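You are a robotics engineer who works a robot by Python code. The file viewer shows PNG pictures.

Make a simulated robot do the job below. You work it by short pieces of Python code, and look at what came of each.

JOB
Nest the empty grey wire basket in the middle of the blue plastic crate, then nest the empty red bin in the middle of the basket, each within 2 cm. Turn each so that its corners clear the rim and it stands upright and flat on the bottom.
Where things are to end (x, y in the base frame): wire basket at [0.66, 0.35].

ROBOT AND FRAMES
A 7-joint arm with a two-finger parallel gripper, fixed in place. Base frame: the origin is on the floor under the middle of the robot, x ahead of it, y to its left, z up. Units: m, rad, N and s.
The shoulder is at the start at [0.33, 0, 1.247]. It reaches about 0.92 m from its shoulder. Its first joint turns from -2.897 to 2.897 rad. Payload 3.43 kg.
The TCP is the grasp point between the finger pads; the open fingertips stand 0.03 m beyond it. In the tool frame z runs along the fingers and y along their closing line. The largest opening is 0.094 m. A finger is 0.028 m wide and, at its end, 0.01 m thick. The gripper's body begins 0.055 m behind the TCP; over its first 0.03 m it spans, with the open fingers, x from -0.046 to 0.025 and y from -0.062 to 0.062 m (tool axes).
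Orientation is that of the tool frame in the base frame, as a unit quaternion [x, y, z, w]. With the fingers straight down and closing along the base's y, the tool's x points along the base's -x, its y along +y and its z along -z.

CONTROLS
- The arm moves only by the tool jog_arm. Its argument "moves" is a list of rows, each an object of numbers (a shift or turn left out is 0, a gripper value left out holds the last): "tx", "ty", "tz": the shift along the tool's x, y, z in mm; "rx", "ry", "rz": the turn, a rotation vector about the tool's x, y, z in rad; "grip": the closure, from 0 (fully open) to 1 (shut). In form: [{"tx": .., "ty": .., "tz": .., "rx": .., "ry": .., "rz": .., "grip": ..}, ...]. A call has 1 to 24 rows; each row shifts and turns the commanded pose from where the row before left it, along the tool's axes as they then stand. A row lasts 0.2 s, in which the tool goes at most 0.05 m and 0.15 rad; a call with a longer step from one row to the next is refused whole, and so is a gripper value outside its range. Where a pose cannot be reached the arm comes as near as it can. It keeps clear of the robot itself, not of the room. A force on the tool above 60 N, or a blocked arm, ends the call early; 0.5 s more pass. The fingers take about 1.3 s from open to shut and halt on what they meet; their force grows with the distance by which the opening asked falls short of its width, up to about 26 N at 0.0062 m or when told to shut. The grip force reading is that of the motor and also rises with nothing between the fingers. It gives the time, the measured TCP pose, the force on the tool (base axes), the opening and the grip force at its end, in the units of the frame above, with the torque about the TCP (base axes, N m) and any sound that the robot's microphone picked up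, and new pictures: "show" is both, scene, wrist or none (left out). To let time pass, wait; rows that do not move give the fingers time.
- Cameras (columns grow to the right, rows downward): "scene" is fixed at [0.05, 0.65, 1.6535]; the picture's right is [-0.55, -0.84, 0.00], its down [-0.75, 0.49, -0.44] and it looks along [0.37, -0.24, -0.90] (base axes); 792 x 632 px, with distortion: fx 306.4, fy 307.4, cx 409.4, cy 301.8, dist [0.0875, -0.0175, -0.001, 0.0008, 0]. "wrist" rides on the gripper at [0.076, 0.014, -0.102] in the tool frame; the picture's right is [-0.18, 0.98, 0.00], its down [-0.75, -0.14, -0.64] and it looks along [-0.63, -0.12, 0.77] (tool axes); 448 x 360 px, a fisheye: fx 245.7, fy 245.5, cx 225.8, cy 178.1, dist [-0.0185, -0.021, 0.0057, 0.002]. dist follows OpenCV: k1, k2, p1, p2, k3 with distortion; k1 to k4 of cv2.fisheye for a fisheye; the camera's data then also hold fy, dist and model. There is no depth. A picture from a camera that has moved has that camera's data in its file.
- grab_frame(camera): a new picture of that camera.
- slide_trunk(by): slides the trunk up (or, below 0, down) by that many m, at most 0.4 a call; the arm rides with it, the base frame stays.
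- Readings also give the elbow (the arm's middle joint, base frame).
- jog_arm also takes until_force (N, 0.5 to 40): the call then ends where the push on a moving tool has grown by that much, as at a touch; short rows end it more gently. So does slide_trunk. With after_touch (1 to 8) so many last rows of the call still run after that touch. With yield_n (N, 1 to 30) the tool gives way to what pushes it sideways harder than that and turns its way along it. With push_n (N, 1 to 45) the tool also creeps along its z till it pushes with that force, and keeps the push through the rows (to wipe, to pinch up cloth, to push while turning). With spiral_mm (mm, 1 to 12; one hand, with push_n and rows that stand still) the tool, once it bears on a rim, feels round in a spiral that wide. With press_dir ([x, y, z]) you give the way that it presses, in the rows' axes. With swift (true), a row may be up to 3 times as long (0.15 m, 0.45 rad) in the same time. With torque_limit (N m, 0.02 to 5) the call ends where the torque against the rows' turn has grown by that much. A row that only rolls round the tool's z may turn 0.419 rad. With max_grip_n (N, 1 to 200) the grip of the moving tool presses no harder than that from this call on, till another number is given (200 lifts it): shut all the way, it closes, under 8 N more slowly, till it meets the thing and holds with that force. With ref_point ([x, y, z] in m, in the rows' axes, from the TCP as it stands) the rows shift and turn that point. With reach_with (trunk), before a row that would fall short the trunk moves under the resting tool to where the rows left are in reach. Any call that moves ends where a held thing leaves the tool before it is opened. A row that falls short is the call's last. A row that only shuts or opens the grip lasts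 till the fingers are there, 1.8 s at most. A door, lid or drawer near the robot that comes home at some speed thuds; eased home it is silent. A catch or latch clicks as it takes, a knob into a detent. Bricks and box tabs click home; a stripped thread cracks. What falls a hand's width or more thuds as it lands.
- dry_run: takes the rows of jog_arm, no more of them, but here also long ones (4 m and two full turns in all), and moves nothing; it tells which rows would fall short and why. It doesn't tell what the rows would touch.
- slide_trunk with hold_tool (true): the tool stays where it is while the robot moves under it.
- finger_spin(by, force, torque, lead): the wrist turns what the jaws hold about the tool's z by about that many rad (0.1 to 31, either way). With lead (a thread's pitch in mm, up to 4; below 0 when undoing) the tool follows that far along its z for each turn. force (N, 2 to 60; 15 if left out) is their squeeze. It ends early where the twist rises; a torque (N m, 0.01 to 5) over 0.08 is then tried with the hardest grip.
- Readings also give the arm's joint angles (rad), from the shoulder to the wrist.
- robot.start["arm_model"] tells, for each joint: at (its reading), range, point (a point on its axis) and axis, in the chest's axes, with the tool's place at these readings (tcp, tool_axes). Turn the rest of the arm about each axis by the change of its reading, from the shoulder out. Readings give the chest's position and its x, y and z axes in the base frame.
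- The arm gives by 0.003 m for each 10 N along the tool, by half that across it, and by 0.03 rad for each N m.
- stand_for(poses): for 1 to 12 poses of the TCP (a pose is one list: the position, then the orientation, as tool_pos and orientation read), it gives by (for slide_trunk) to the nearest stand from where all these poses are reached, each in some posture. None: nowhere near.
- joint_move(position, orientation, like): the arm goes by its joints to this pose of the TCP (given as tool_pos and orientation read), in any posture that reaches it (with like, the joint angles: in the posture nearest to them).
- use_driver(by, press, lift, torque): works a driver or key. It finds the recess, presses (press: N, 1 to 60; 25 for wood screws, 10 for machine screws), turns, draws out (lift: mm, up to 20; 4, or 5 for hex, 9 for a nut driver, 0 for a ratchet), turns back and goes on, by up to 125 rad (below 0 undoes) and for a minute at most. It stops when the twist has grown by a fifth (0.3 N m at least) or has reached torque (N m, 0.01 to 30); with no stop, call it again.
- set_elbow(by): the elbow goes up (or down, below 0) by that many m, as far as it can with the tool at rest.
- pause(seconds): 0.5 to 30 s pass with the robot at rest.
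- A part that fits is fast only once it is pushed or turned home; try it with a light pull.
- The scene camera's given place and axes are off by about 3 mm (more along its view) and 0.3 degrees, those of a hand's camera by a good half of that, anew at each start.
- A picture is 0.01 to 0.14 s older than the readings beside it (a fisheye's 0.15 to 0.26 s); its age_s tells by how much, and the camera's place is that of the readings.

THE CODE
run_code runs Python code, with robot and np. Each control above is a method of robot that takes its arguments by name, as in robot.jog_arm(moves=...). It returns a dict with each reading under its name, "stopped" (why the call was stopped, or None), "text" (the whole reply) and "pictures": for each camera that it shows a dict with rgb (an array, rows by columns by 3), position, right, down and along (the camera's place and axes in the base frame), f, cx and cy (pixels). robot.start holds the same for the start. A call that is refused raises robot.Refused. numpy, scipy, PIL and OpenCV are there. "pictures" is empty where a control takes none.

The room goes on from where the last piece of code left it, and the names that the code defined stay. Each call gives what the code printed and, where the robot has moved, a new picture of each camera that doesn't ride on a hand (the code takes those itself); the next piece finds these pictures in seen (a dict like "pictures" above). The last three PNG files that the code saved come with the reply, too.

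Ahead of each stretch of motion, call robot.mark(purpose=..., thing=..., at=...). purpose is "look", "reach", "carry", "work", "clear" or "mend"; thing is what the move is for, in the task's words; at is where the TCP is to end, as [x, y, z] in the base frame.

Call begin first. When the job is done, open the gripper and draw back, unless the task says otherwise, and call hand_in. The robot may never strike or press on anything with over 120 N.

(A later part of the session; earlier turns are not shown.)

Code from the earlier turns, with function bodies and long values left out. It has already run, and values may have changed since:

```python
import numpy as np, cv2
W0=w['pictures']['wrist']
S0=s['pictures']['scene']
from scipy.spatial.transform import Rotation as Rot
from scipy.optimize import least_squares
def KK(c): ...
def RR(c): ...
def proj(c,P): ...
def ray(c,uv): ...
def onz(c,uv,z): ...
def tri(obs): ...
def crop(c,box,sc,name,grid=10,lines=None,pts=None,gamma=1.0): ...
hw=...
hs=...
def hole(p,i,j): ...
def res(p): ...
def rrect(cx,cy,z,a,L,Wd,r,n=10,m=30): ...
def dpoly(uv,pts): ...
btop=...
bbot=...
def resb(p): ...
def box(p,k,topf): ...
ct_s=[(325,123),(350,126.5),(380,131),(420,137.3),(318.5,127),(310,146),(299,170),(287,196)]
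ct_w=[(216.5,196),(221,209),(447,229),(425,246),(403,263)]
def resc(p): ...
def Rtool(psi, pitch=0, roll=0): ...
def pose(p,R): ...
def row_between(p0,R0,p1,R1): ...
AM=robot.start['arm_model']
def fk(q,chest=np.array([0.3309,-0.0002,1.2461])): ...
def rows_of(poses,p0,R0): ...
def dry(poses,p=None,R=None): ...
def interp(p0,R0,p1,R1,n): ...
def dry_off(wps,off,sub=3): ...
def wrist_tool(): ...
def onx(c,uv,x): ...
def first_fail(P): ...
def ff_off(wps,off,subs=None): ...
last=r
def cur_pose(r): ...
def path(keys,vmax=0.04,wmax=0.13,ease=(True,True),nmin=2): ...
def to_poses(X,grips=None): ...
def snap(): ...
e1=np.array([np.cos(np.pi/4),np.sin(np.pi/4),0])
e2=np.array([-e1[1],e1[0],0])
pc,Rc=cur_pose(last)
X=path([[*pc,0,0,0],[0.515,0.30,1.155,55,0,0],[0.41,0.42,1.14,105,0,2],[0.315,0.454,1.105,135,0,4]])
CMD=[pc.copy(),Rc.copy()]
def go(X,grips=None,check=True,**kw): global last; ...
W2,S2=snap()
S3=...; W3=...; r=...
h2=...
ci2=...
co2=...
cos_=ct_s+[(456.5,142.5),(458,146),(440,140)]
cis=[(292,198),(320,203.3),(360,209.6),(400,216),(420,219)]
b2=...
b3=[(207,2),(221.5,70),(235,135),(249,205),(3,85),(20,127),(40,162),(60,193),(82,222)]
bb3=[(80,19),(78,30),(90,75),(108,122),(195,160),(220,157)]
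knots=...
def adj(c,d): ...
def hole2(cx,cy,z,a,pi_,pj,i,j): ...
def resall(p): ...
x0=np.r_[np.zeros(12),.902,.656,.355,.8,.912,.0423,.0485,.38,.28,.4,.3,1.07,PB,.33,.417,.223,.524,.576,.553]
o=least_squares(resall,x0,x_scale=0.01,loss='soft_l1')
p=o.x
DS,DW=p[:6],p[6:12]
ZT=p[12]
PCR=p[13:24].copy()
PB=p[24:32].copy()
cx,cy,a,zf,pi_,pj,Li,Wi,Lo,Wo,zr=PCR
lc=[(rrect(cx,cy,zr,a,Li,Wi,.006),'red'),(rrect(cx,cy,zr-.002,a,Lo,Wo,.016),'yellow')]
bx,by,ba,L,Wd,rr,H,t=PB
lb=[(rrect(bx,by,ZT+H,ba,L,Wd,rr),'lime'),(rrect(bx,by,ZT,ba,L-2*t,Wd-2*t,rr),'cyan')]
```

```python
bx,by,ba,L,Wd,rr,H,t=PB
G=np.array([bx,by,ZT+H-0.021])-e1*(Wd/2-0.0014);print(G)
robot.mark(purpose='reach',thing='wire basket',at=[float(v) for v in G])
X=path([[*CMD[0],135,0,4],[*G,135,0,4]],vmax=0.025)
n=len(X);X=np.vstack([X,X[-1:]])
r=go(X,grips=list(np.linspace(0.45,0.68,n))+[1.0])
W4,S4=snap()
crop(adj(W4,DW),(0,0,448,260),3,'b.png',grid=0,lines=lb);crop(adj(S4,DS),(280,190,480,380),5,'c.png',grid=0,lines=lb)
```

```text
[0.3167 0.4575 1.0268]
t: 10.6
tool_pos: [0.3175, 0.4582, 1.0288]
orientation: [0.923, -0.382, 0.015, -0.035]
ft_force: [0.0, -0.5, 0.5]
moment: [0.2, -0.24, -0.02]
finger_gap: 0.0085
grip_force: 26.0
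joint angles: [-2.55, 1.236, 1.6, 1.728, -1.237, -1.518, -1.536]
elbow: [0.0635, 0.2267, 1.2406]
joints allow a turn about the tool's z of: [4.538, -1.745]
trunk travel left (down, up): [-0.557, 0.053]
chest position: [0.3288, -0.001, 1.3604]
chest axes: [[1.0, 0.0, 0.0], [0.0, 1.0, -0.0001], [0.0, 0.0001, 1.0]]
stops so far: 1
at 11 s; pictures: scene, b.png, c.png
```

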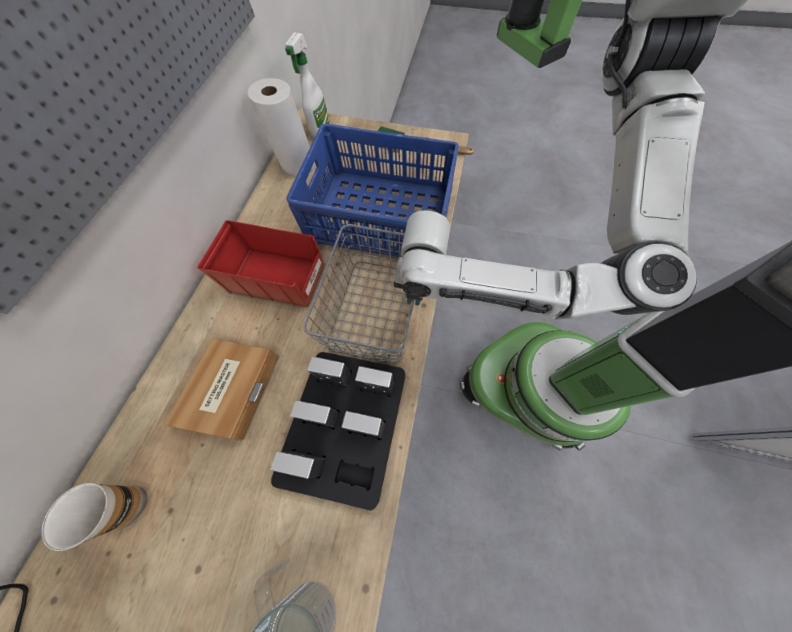

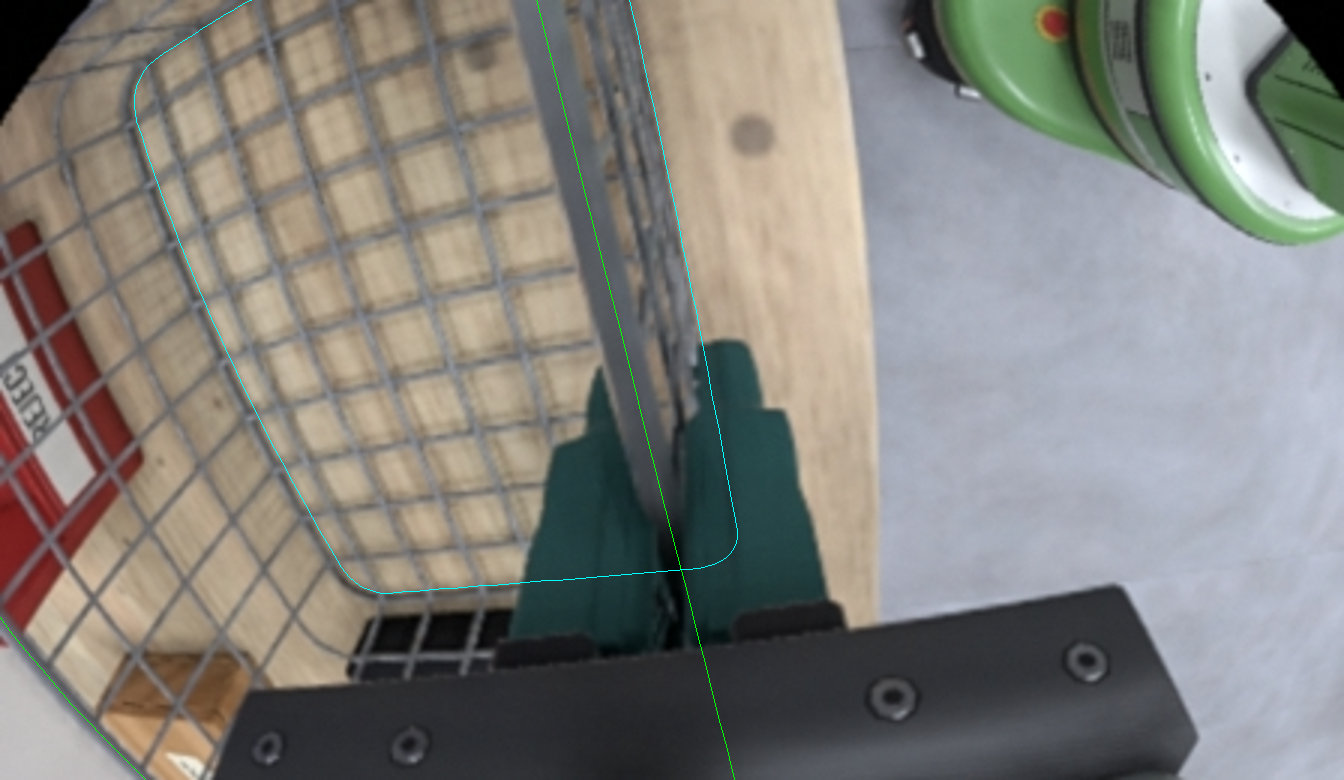

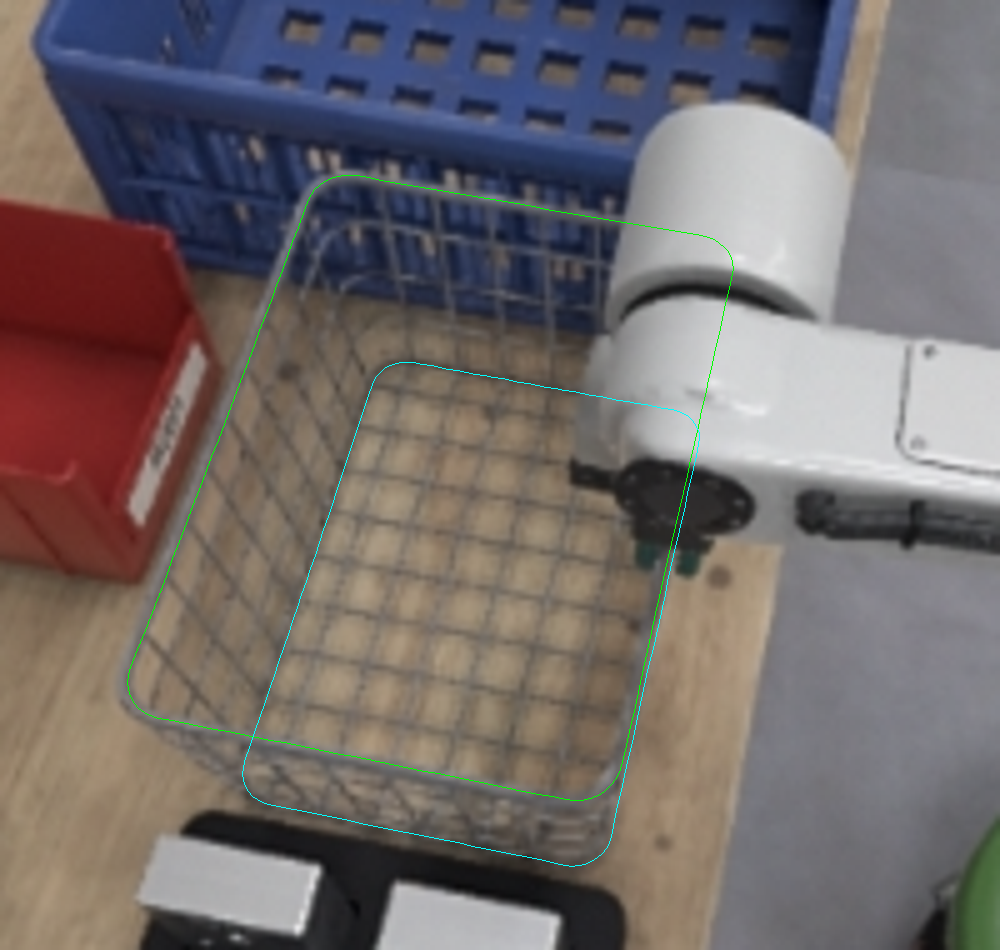

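```python
pg,Rg=cur_pose(last);Tg=(pg.copy(),Rg.copy())
robot.mark(purpose='carry',thing='wire basket',at=[0.581,0.429,1.042])
X=path([[*CMD[0],135,0,4],[CMD[0][0],CMD[0][1],1.228,135,0,4]],vmax=0.035)
r=go(X)
W5,S5=snap()
def basket_lines(p,R):
    f=lambda Q:((Q-Tg[0])@Tg[1])@R.T+p
    return [(f(Q),c) for Q,c in lb]
l5=basket_lines(*cur_pose(last))
crop(adj(W5,DW),(0,0,448,260),3,'b.png',grid=20,lines=l5);crop(adj(S5,DS),(240,130,480,370),5,'c.png',grid=10,lines=l5)
```

```text
t: 12.7
tool_pos: [0.3168, 0.4563, 1.2289]
orientation: [0.924, -0.382, 0.011, -0.029]
ft_force: [0.7, -0.8, -5.3]
moment: [-0.41, 0.42, -0.03]
finger_gap: 0.0085
grip_force: 26.3
joint angles: [-2.496, 1.511, 1.321, 1.763, -1.553, -1.766, -1.613]
elbow: [0.0555, 0.2532, 1.3539]
joints allow a turn about the tool's z of: [4.538, -1.396]
trunk travel left (down, up): [-0.562, 0.048]
chest position: [0.3314, 0.0005, 1.3632]
chest axes: [[1.0, 0.0, -0.0001], [0.0, 1.0, -0.0003], [0.0001, 0.0003, 1.0]]
stops so far: 1
at 13 s; pictures: scene, b.png, c.png
```

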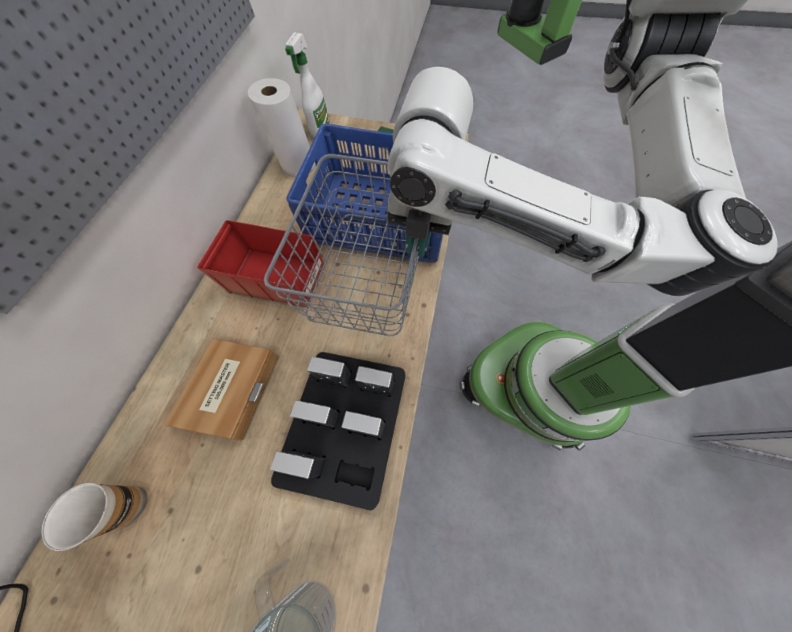

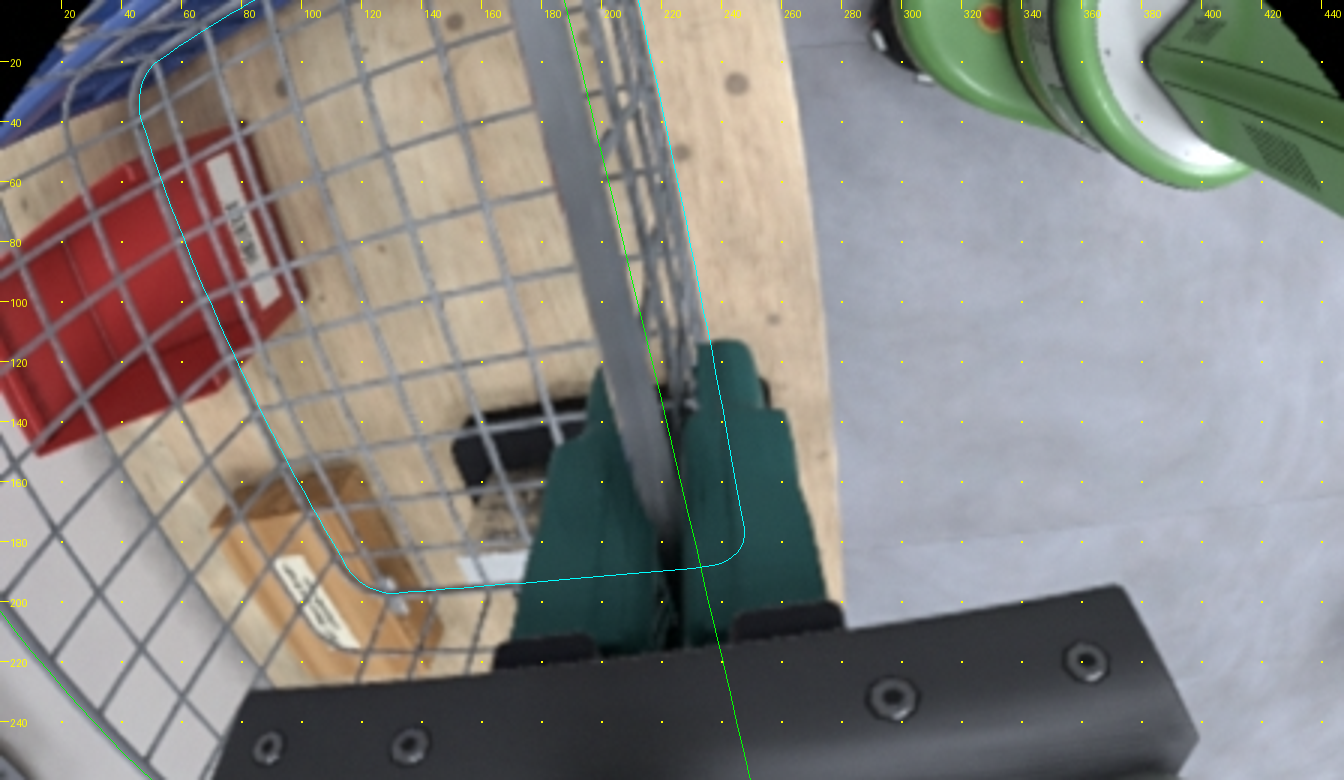

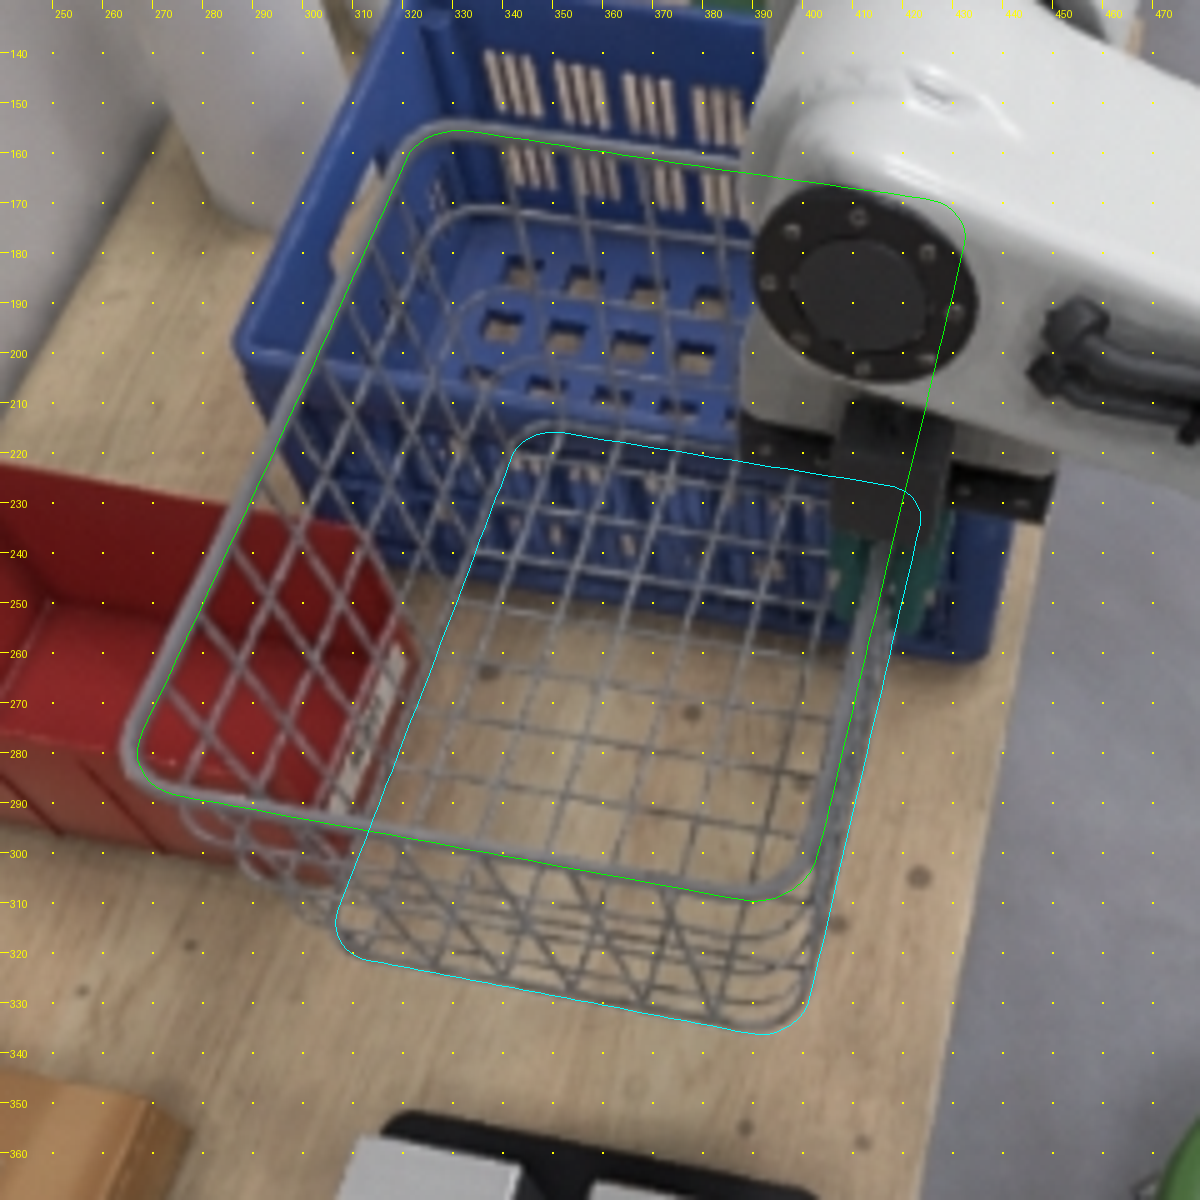

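```python
bx,by,ba,L,Wd,rr,H,t=PB
BT=rrect(0,0,H,0,L,Wd,rr,6,14);BB=rrect(0,0,.002,0,L-2*t,Wd-2*t,rr,6,14)
def place(Q,x): return Q@Rot.from_euler('ZYX',x[3:6]).as_matrix().T+x[:3]
t5s=[(331,154.3),(350,157),(370,160),(386,162),(321,158.5),(313,176),(300,204),(286,235),(275,257),(265,277),(266,284.5),(273,288.5),(300,293.3),(330,298),(360,303),(388,307.7),(398,305.5),(403,290),(408,268),(413,246)]
b5s=[(312,321),(340,326),(365,330.5),(390,334.7),(398,331),(306,313),(323,266),(333,240),(343,219),(352,215.5),(375,219)]
t5w=[(179.5,2),(187,45),(200,100),(215,160),(2,201),(25,230),(48,256)]
b5w=[(44,33),(50,20),(53,65),(70,105),(90,148),(112,186),(128,197),(165,195)]
def f5(x):
    s=adj(S5,DS);w=adj(W5,DW)
    return np.r_[dpoly(proj(s,place(BT,x)),t5s),dpoly(proj(s,place(BB,x)),b5s),.5*dpoly(proj(w,place(BT,x)),t5w),.5*dpoly(proj(w,place(BB,x)),b5w)]
o=least_squares(f5,[bx,by,ZT+.2,ba,0,0],x_scale=.01,loss='soft_l1');xb=o.x;print(xb[:3],np.degrees(xb[3:]),np.round(o.fun,1))
pt,Rt=cur_pose(last);Rb=Rot.from_euler('ZYX',xb[3:6]).as_matrix()
relp,relR=Rt.T@(xb[:3]-pt),Rt.T@Rb;print('in hand',relp)
def state_of(R):
    o=least_squares(lambda e:Rot.from_matrix(Rtool(*e).T@R).as_rotvec(),[45 if (-R[:,0])@e1>.5 else 135,0,0]);return o.x
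print('measured tool',state_of(Rt))
cx,cy,a,zf=PCR[:4]
Rgoal=Rot.from_euler('z',a).as_matrix()@relR.T;pgoal=np.array([cx,cy,zf])-Rgoal@relp
print('goal',pgoal,state_of(Rgoal))
```

```text
[0.3919 0.5301 1.0955] [134.6803   0.0535   1.5985] [ 0.8  0.7  0.6  0.8  0.1 -0.3 -0.2 -0.6 -0.1  0.6  0.9  0.7  0.5 -0.3 -0.7 -0.7  1.2  0.3 -0.2 -0.7  0.7  0.3  0.1 -0.3 -0.6 -0.2  0.6  0.7 -0.9
 -0.6 -0.5  1.8  0.1 -0.4 -0.7 -1.7 -1.4 -0.6  0.1 -0.1  0.3 -0.   0.4  0.   0.1  0.2]
in hand [ 0.0013 -0.0968  0.1396]
measured tool [135.0809   0.1047   3.552 ]
goal [0.5795 0.4299 1.0418] [46.0536  0.1469  5.1508]
at 13 s; pictures: none, as the robot has not moved
```

```python
PG=pgoal-0.003*e2;print(PG)
robot.mark(purpose='carry',thing='wire basket',at=[float(v) for v in PG])
X=path([[*CMD[0],135,0,4],[0.45,0.445,1.232,90,0,5.3],[PG[0],PG[1],1.226,46,0,5.6]],vmax=0.035,wmax=0.11)
print(len(X))
r=go(X)
W6,S6=snap()
def bl(): 
    pt,Rt=cur_pose(last);Rb=Rt@relR;pb=pt+Rt@relp
    print('basket',pb,Rot.from_matrix(Rb).as_euler('ZYX',degrees=True))
    return [(BT@Rb.T+pb,'lime'),(BB@Rb.T+pb,'cyan')]
l6=bl()
crop(adj(W6,DW),(0,0,448,260),3,'b.png',grid=20,lines=l6+lc);crop(adj(S6,DS),(270,40,490,280),5,'c.png',grid=10,lines=l6+lc)
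```

```text
[0.5816 0.4278 1.0418]
16
t: 16.5
tool_pos: [0.5818, 0.4272, 1.2272]
orientation: [-0.392, 0.919, -0.043, 0.02]
ft_force: [1.0, -0.3, -5.5]
moment: [0.4, 0.43, -0.02]
finger_gap: 0.0086
grip_force: 26.0
joint angles: [-1.874, 1.515, 1.354, 1.567, -1.595, -1.737, -0.503]
elbow: [0.2537, 0.3651, 1.3583]
joints allow a turn about the tool's z of: [3.491, -2.443]
trunk travel left (down, up): [-0.562, 0.048]
chest position: [0.3309, 0.0007, 1.3709]
chest axes: [[1.0, 0.0, -0.0002], [0.0, 1.0, -0.0002], [0.0002, 0.0002, 1.0]]
stops so far: 1
basket [0.6603 0.3507 1.0974] [45.8042 -0.0296 -0.2813]
at 16 s; pictures: scene, b.png, c.png
```

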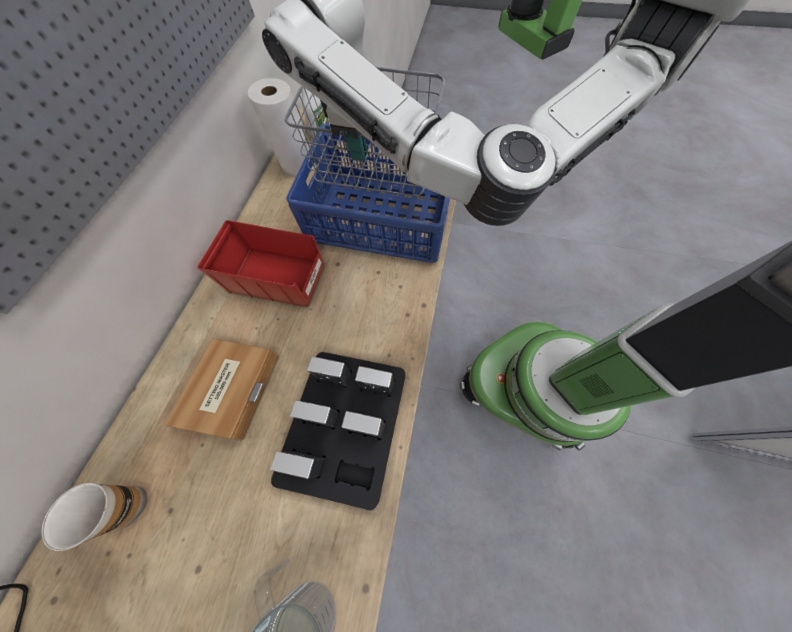

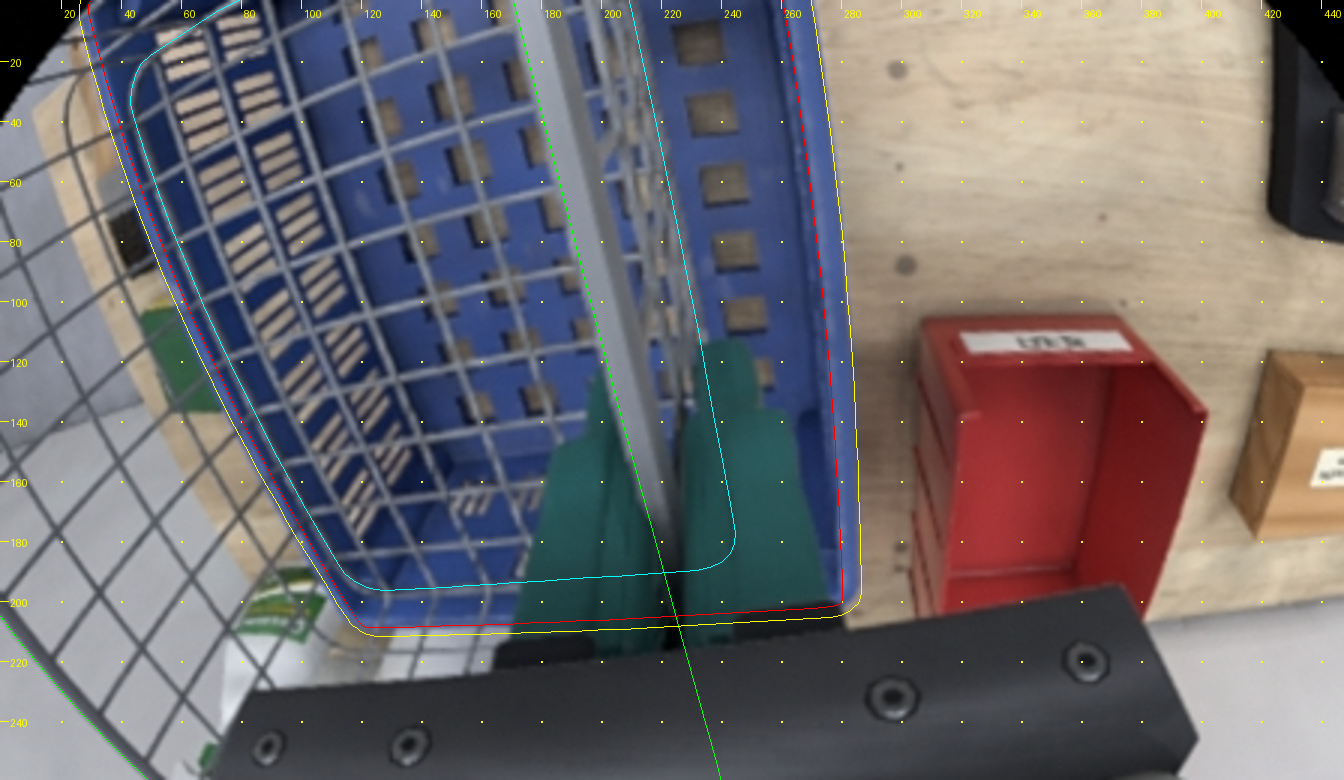

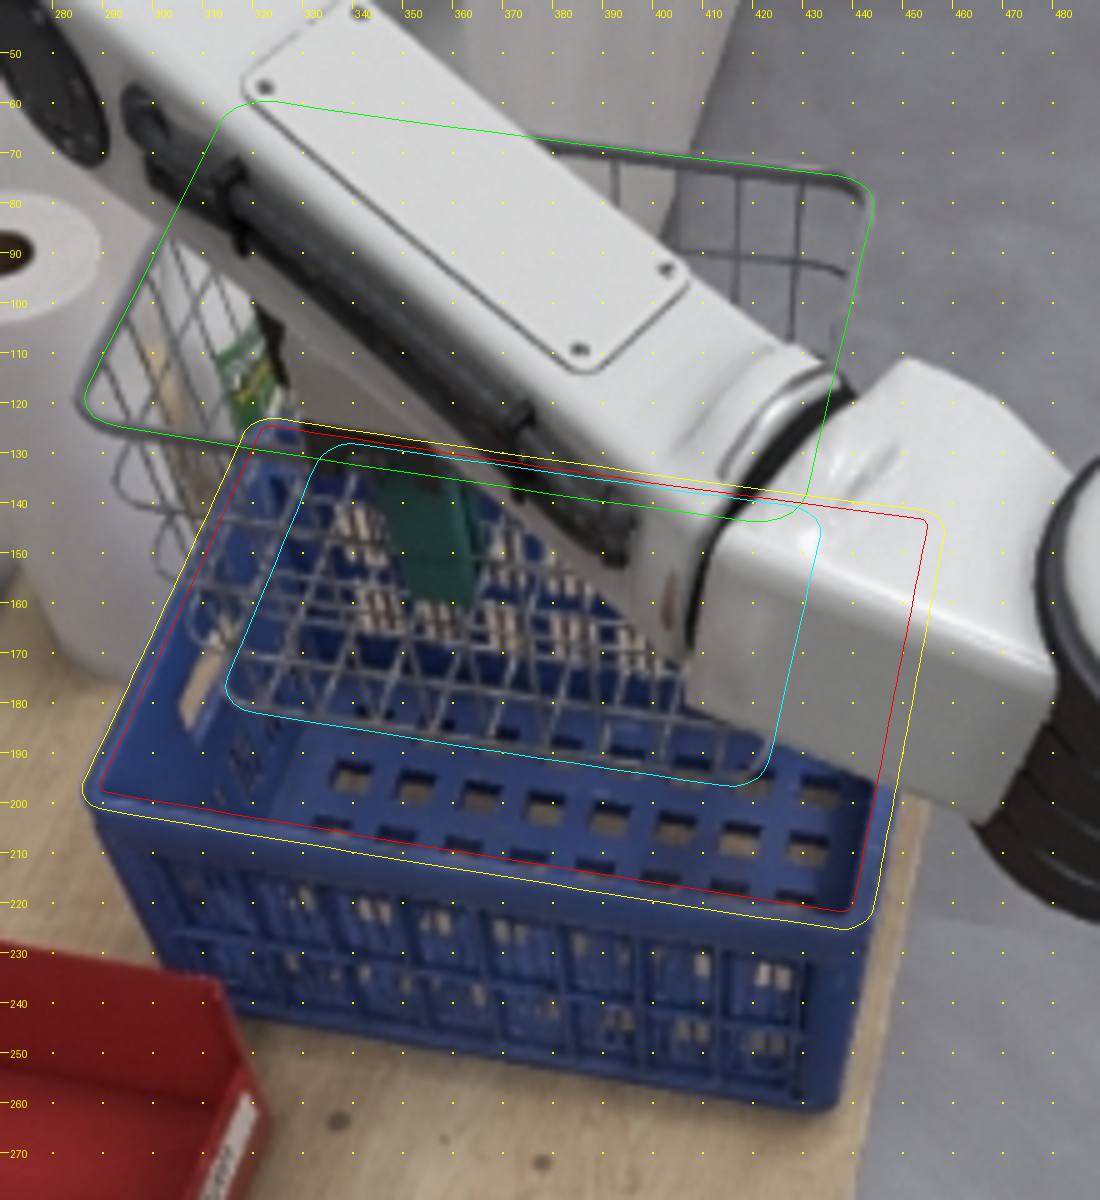

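```python
robot.mark(purpose='carry',thing='wire basket',at=[float(v) for v in PG])
X=path([[*CMD[0],46,0,5.6],[PG[0],PG[1],1.053,45.9,0,5.4]],vmax=0.03)
r=go(X)
if r and not r['stopped'] and r['ft_force'][2]<-3.5:
    X=np.array([[PG[0],PG[1],z,45.9,0,5.4] for z in np.arange(1.050,1.029,-0.003)])
    r=go(X,until_force=4)
W7,S7=snap();l7=bl()
crop(adj(W7,DW),(0,0,448,260),3,'b.png',grid=20,lines=l7+lc);crop(adj(S7,DS),(270,60,490,280),5,'c.png',grid=10,lines=l7+lc)
```

```text
t: 19.0
tool_pos: [0.5823, 0.4277, 1.0555]
orientation: [-0.388, 0.92, -0.042, 0.02]
ft_force: [0.0, -0.2, -5.5]
moment: [0.41, 0.43, 0.02]
finger_gap: 0.0086
grip_force: 26.1
joint angles: [-1.899, 1.293, 1.559, 1.539, -1.377, -1.529, -0.436]
elbow: [0.2497, 0.3499, 1.2639]
joints allow a turn about the tool's z of: [3.316, -2.618]
trunk travel left (down, up): [-0.562, 0.048]
chest position: [0.3308, 0.0008, 1.3655]
chest axes: [[1.0, 0.0, -0.0002], [0.0, 1.0, -0.0002], [0.0002, 0.0002, 1.0]]
stops so far: 1
t: 20.8
tool_pos: [0.5828, 0.4274, 1.0404]
orientation: [-0.39, 0.92, -0.045, 0.02]
ft_force: [-0.1, -0.8, -3.5]
moment: [0.34, 0.44, 0.01]
finger_gap: 0.0086
grip_force: 25.5
joint angles: [-1.899, 1.269, 1.571, 1.522, -1.356, -1.515, -0.422]
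elbow: [0.2536, 0.3475, 1.2566]
joints allow a turn about the tool's z of: [3.316, -2.618]
trunk travel left (down, up): [-0.561, 0.049]
chest position: [0.3308, 0.0008, 1.3654]
chest axes: [[1.0, 0.0, -0.0002], [0.0, 1.0, -0.0002], [0.0002, 0.0002, 1.0]]
stops so far: 1
stopped in row 7: the force on the tool changed by as much as was asked; the commanded pose now lies on the row's line, as far along as the tool got
basket [0.6612 0.3501 0.911 ] [45.5442  0.0461 -0.4913]
at 21 s; pictures: scene, b.png, c.png
```

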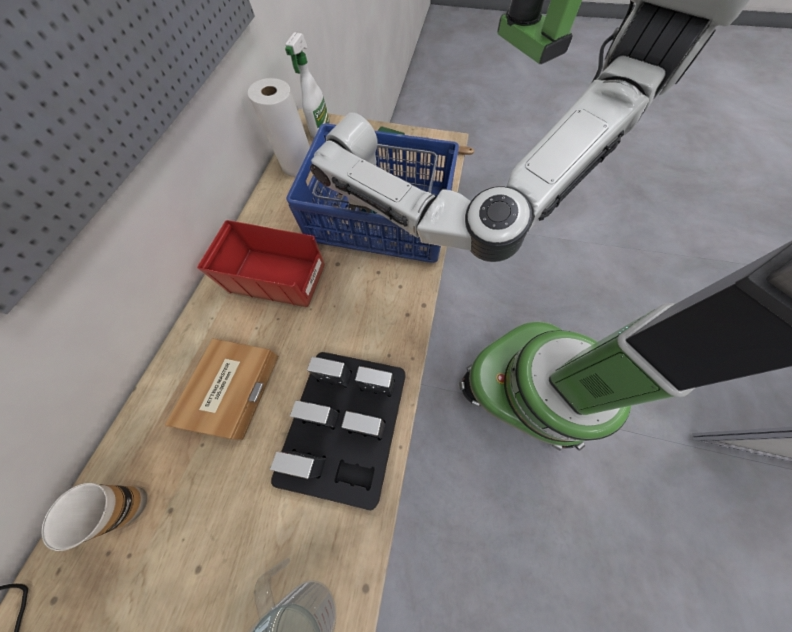

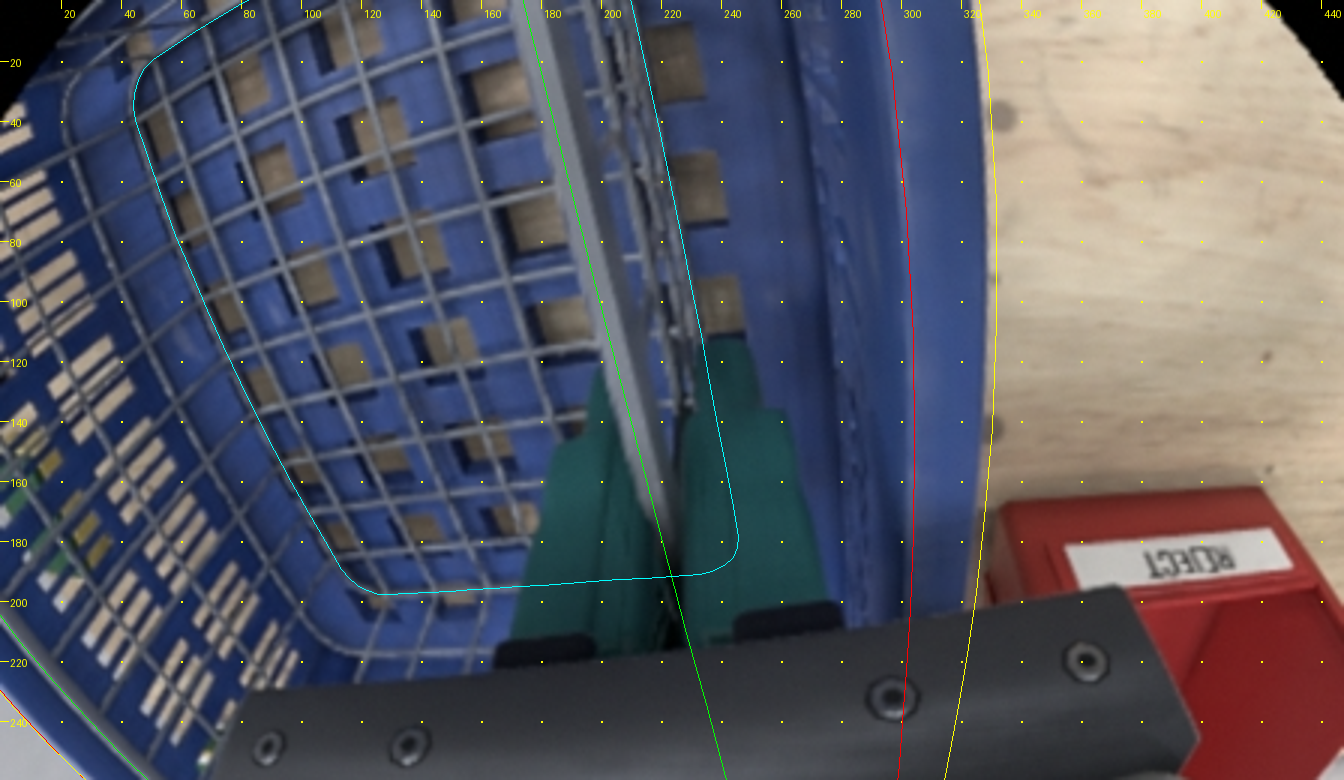

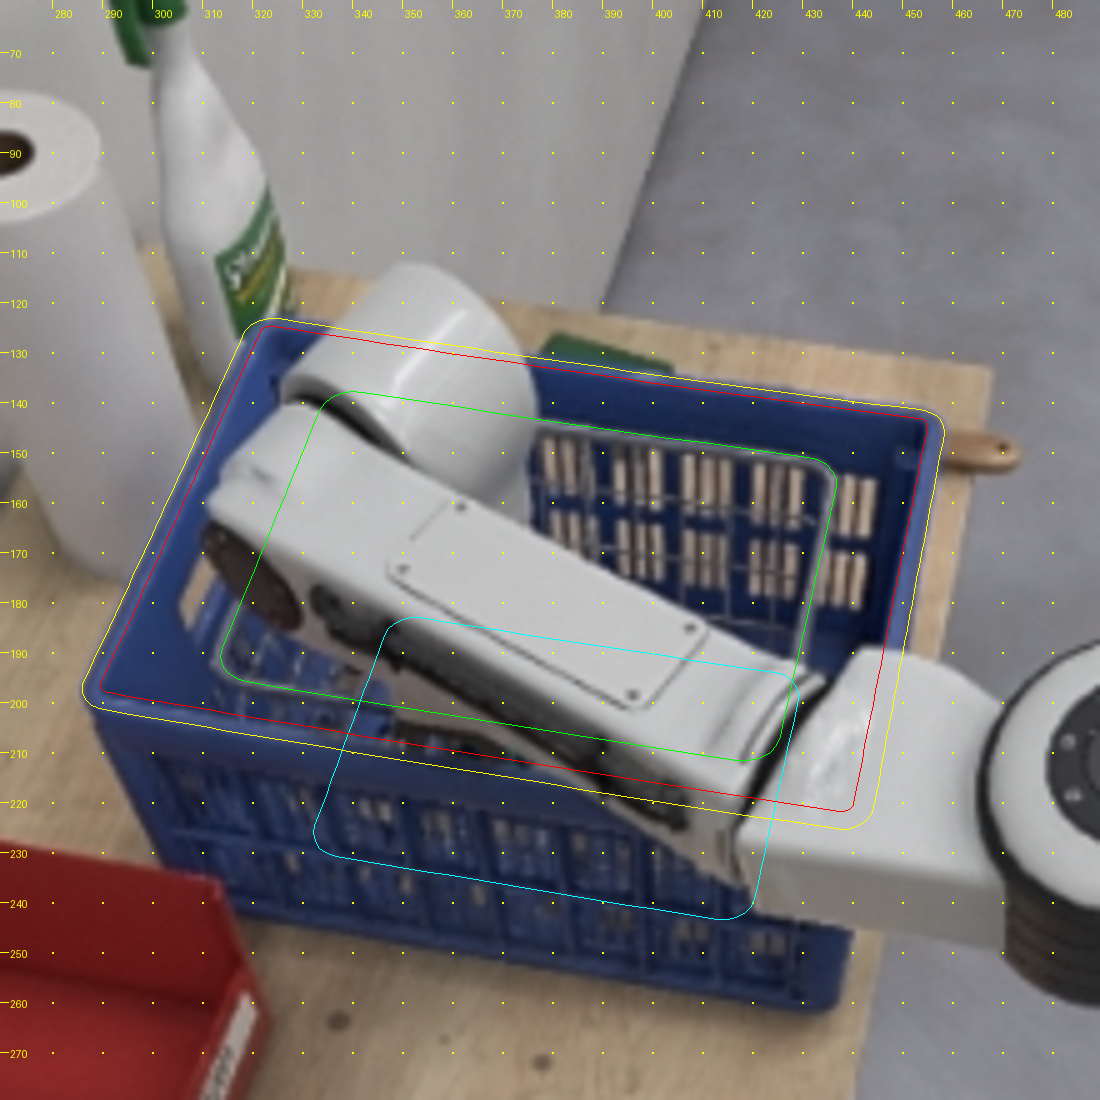

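```python
crop(W6,(290,90,420,220),9,'a.png',gamma=0.75);crop(W5,(0,30,120,165),9,'b.png',gamma=0.75);crop(S7,(190,210,335,315),9,'c.png',gamma=0.7)
```

```text
at 21 s; pictures: a.png, b.png, c.png
```

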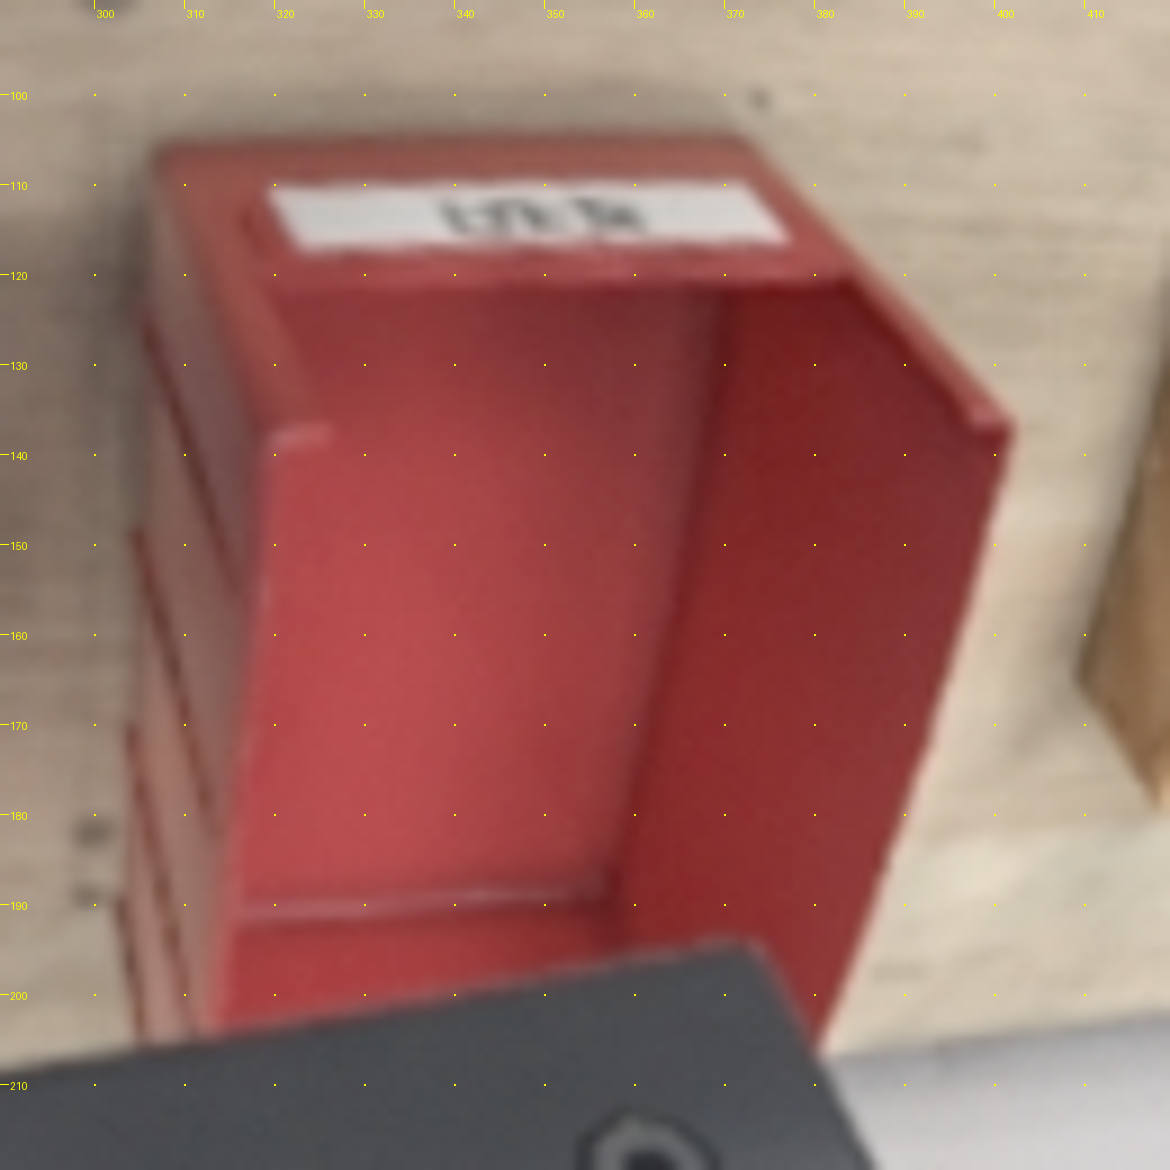

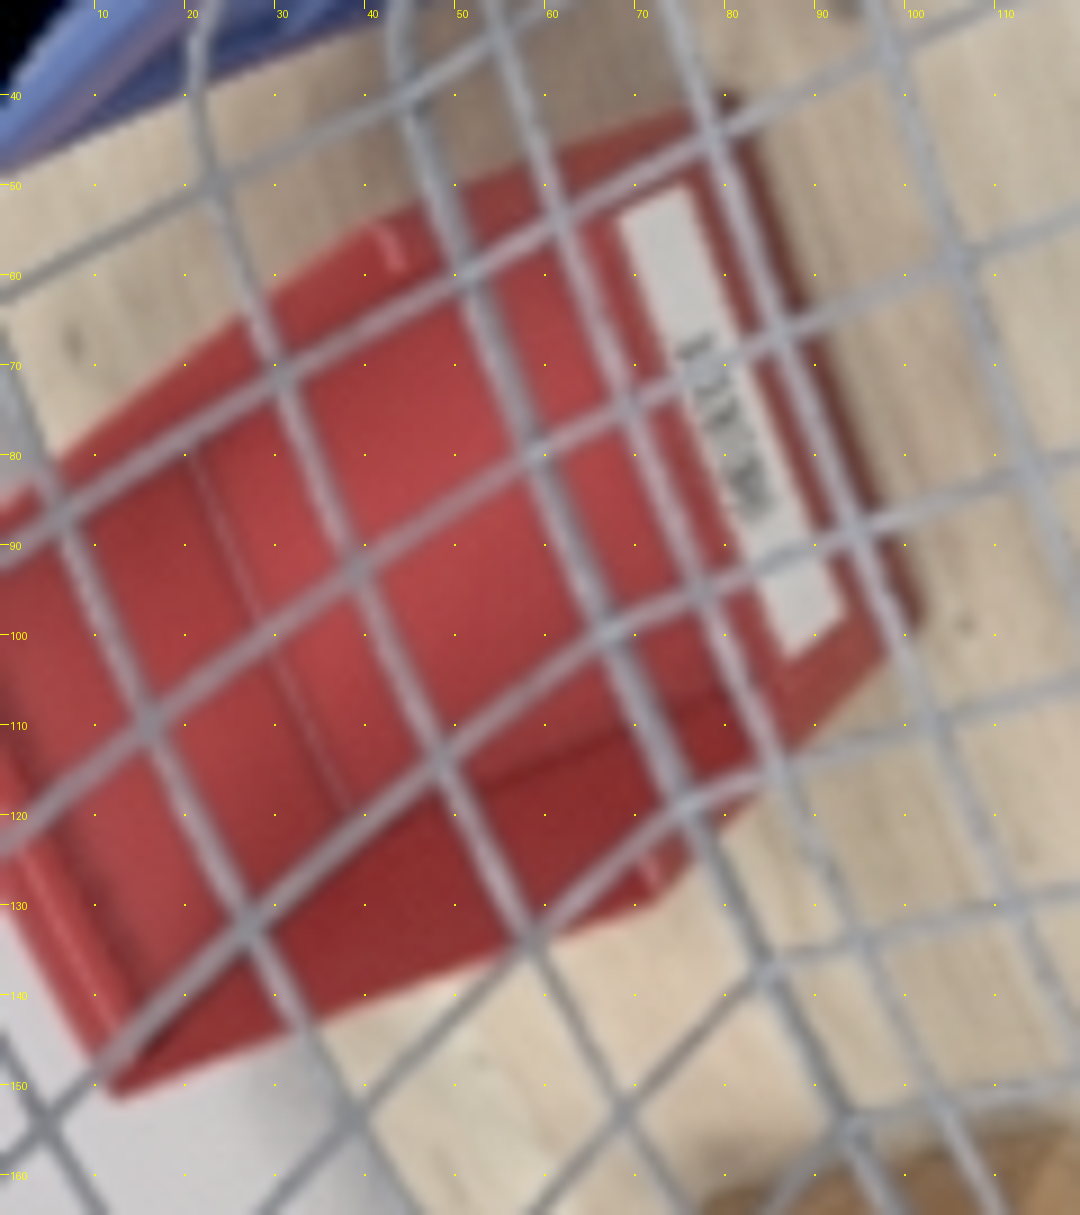

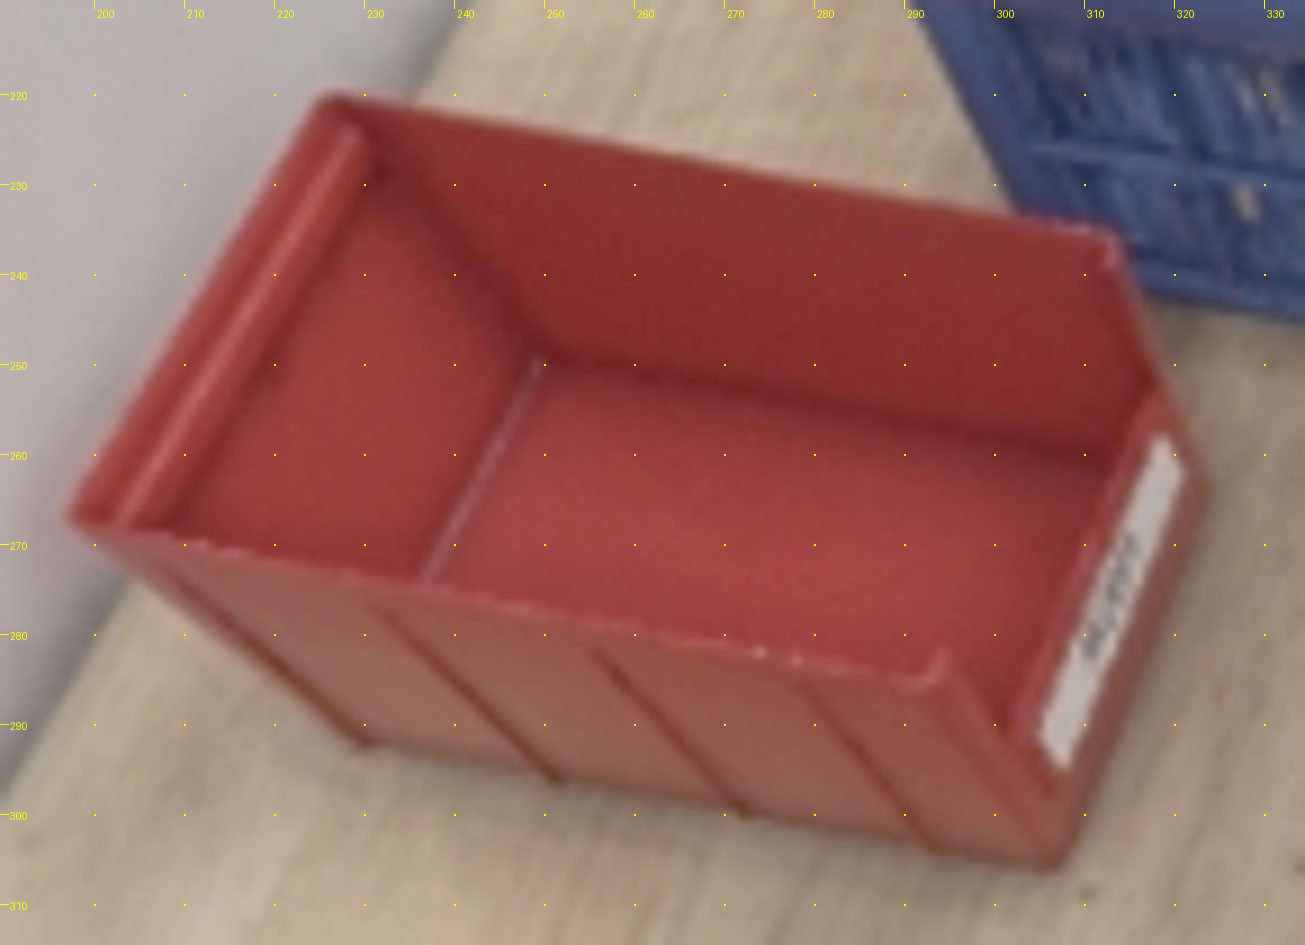

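```python
s=adj(S7,DS);w6=adj(W6,DW);w5=adj(W5,DW)
loc=lambda P:np.array([P@e1,P@e2,P[2]])
obsR={'TFR':[(s,(313.3,235.2)),(w6,(319.3,137.7)),(w5,(41,54))],'TFL':[(s,(292.8,286)),(w6,(402.3,136.7)),(w5,(72.7,130))],
'TBL':[(s,(196.7,267.3)),(w5,(12,152))],'BFR':[(s,(324.2,263.8)),(w6,(306.3,105.5))],'BFL':[(s,(307.3,306.5)),(w6,(372,104.3)),(w5,(102.5,98.5))]}
for k,v in obsR.items():
    P,e=tri(v);print(k,P,loc(P),e)
for uv in [(225.5,219.7),(196.7,267.3),(313.3,235.2),(292.8,286),(203,268),(229,224)]: print(uv,loc(onz(s,uv,1.021)))
for uv in [(319.3,137.7),(317,165),(315,183),(312.5,203),(402.3,136.7),(380.5,206)]: print('w',uv,loc(onz(w6,uv,1.021)))
for uv in [(230,292.3),(251.5,296.7),(272,300.3),(293.3,304.3)]: print('rib s',loc(onz(s,uv,ZT+.002)))
for uv in [(305.3,124),(304.3,148.5),(303.5,170),(302.5,189)]: print('rib w',loc(onz(w6,uv,ZT+.002)))
# reach of the wrist centre
for q4 in (0.035,0.15,0.3,0.45,0.6):
    q=list(AM['at']);q[3]=q4;P=fk(q)[2];print(q4,np.linalg.norm(P[5]-P[1]))
print('shoulder',loc(np.array([.331,0,1.366])))
# paper roll and bottle
print(loc(onz(s,(290,176),ZT)),loc(onz(s,(318,138),ZT)))
for z in (1.1,1.15,1.2):print(z,loc(onz(s,(269,91),z)))
```

```text
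TFR [0.5976 0.5798 1.0257] [ 0.8325 -0.0126  1.0257] [array([1.1, 0.1]), array([-0.9,  2.1]), array([0.7, 1. ])]
TFL [0.494  0.6862 1.0241] [0.8345 0.1359 1.0241] [array([ 0. , -0.5]), array([-0.6,  0.7]), array([1.2, 0.7])]
TBL [0.6644 0.8529 1.02  ] [1.0729 0.1333 1.02  ] [array([-0.2, -0.2]), array([ 0.2, -0. ])]
BFR [0.597  0.5866 0.8988] [ 0.837  -0.0073  0.8988] [array([0.4, 0.2]), array([0.1, 0.7])]
BFL [0.499  0.6861 0.8986] [0.838  0.1323 0.8986] [array([ 0.6, -0.1]), array([-0.6,  1.1]), array([0.7, 0.8])]
(225.5, 219.7) [ 1.0706 -0.0133  1.021 ]
(196.7, 267.3) [1.0714 0.1342 1.021 ]
(313.3, 235.2) [ 0.8378 -0.0156  1.021 ]
(292.8, 286) [0.8358 0.1358 1.021 ]
(203, 268) [1.0567 0.133  1.021 ]
(229, 224) [ 1.0563 -0.0023  1.021 ]
w (319.3, 137.7) [ 0.832  -0.0102  1.021 ]
w (317, 165) [ 0.8834 -0.011   1.021 ]
w (315, 183) [ 0.9223 -0.0116  1.021 ]
w (312.5, 203) [ 0.9721 -0.0123  1.021 ]
w (402.3, 136.7) [0.8353 0.1392 1.021 ]
w (380.5, 206) [0.9993 0.1384 1.021 ]
rib s [1.058  0.1343 0.8984]
rib s [0.9968 0.1353 0.8984]
rib s [0.9391 0.1345 0.8984]
rib s [0.8788 0.1343 0.8984]
rib w [ 0.8763 -0.0095  0.8984]
rib w [ 0.9355 -0.0109  0.8984]
rib w [ 0.9944 -0.0111  0.8984]
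rib w [ 1.054  -0.0111  0.8984]
0.035 0.7031429133680259
0.15 0.7017711852067318
0.3 0.6965125892653153
0.45 0.687355213045976
0.6 0.6743512447594229
shoulder [ 0.2341 -0.2341  1.366 ]
[ 1.0579 -0.3164  0.8964] [ 1.0249 -0.5129  0.8964]
1.1 [ 1.0778 -0.4142  1.1   ]
1.15 [ 1.0263 -0.3401  1.15  ]
1.2 [ 0.9749 -0.266   1.2   ]
at 21 s; pictures: none, as the robot has not moved
```

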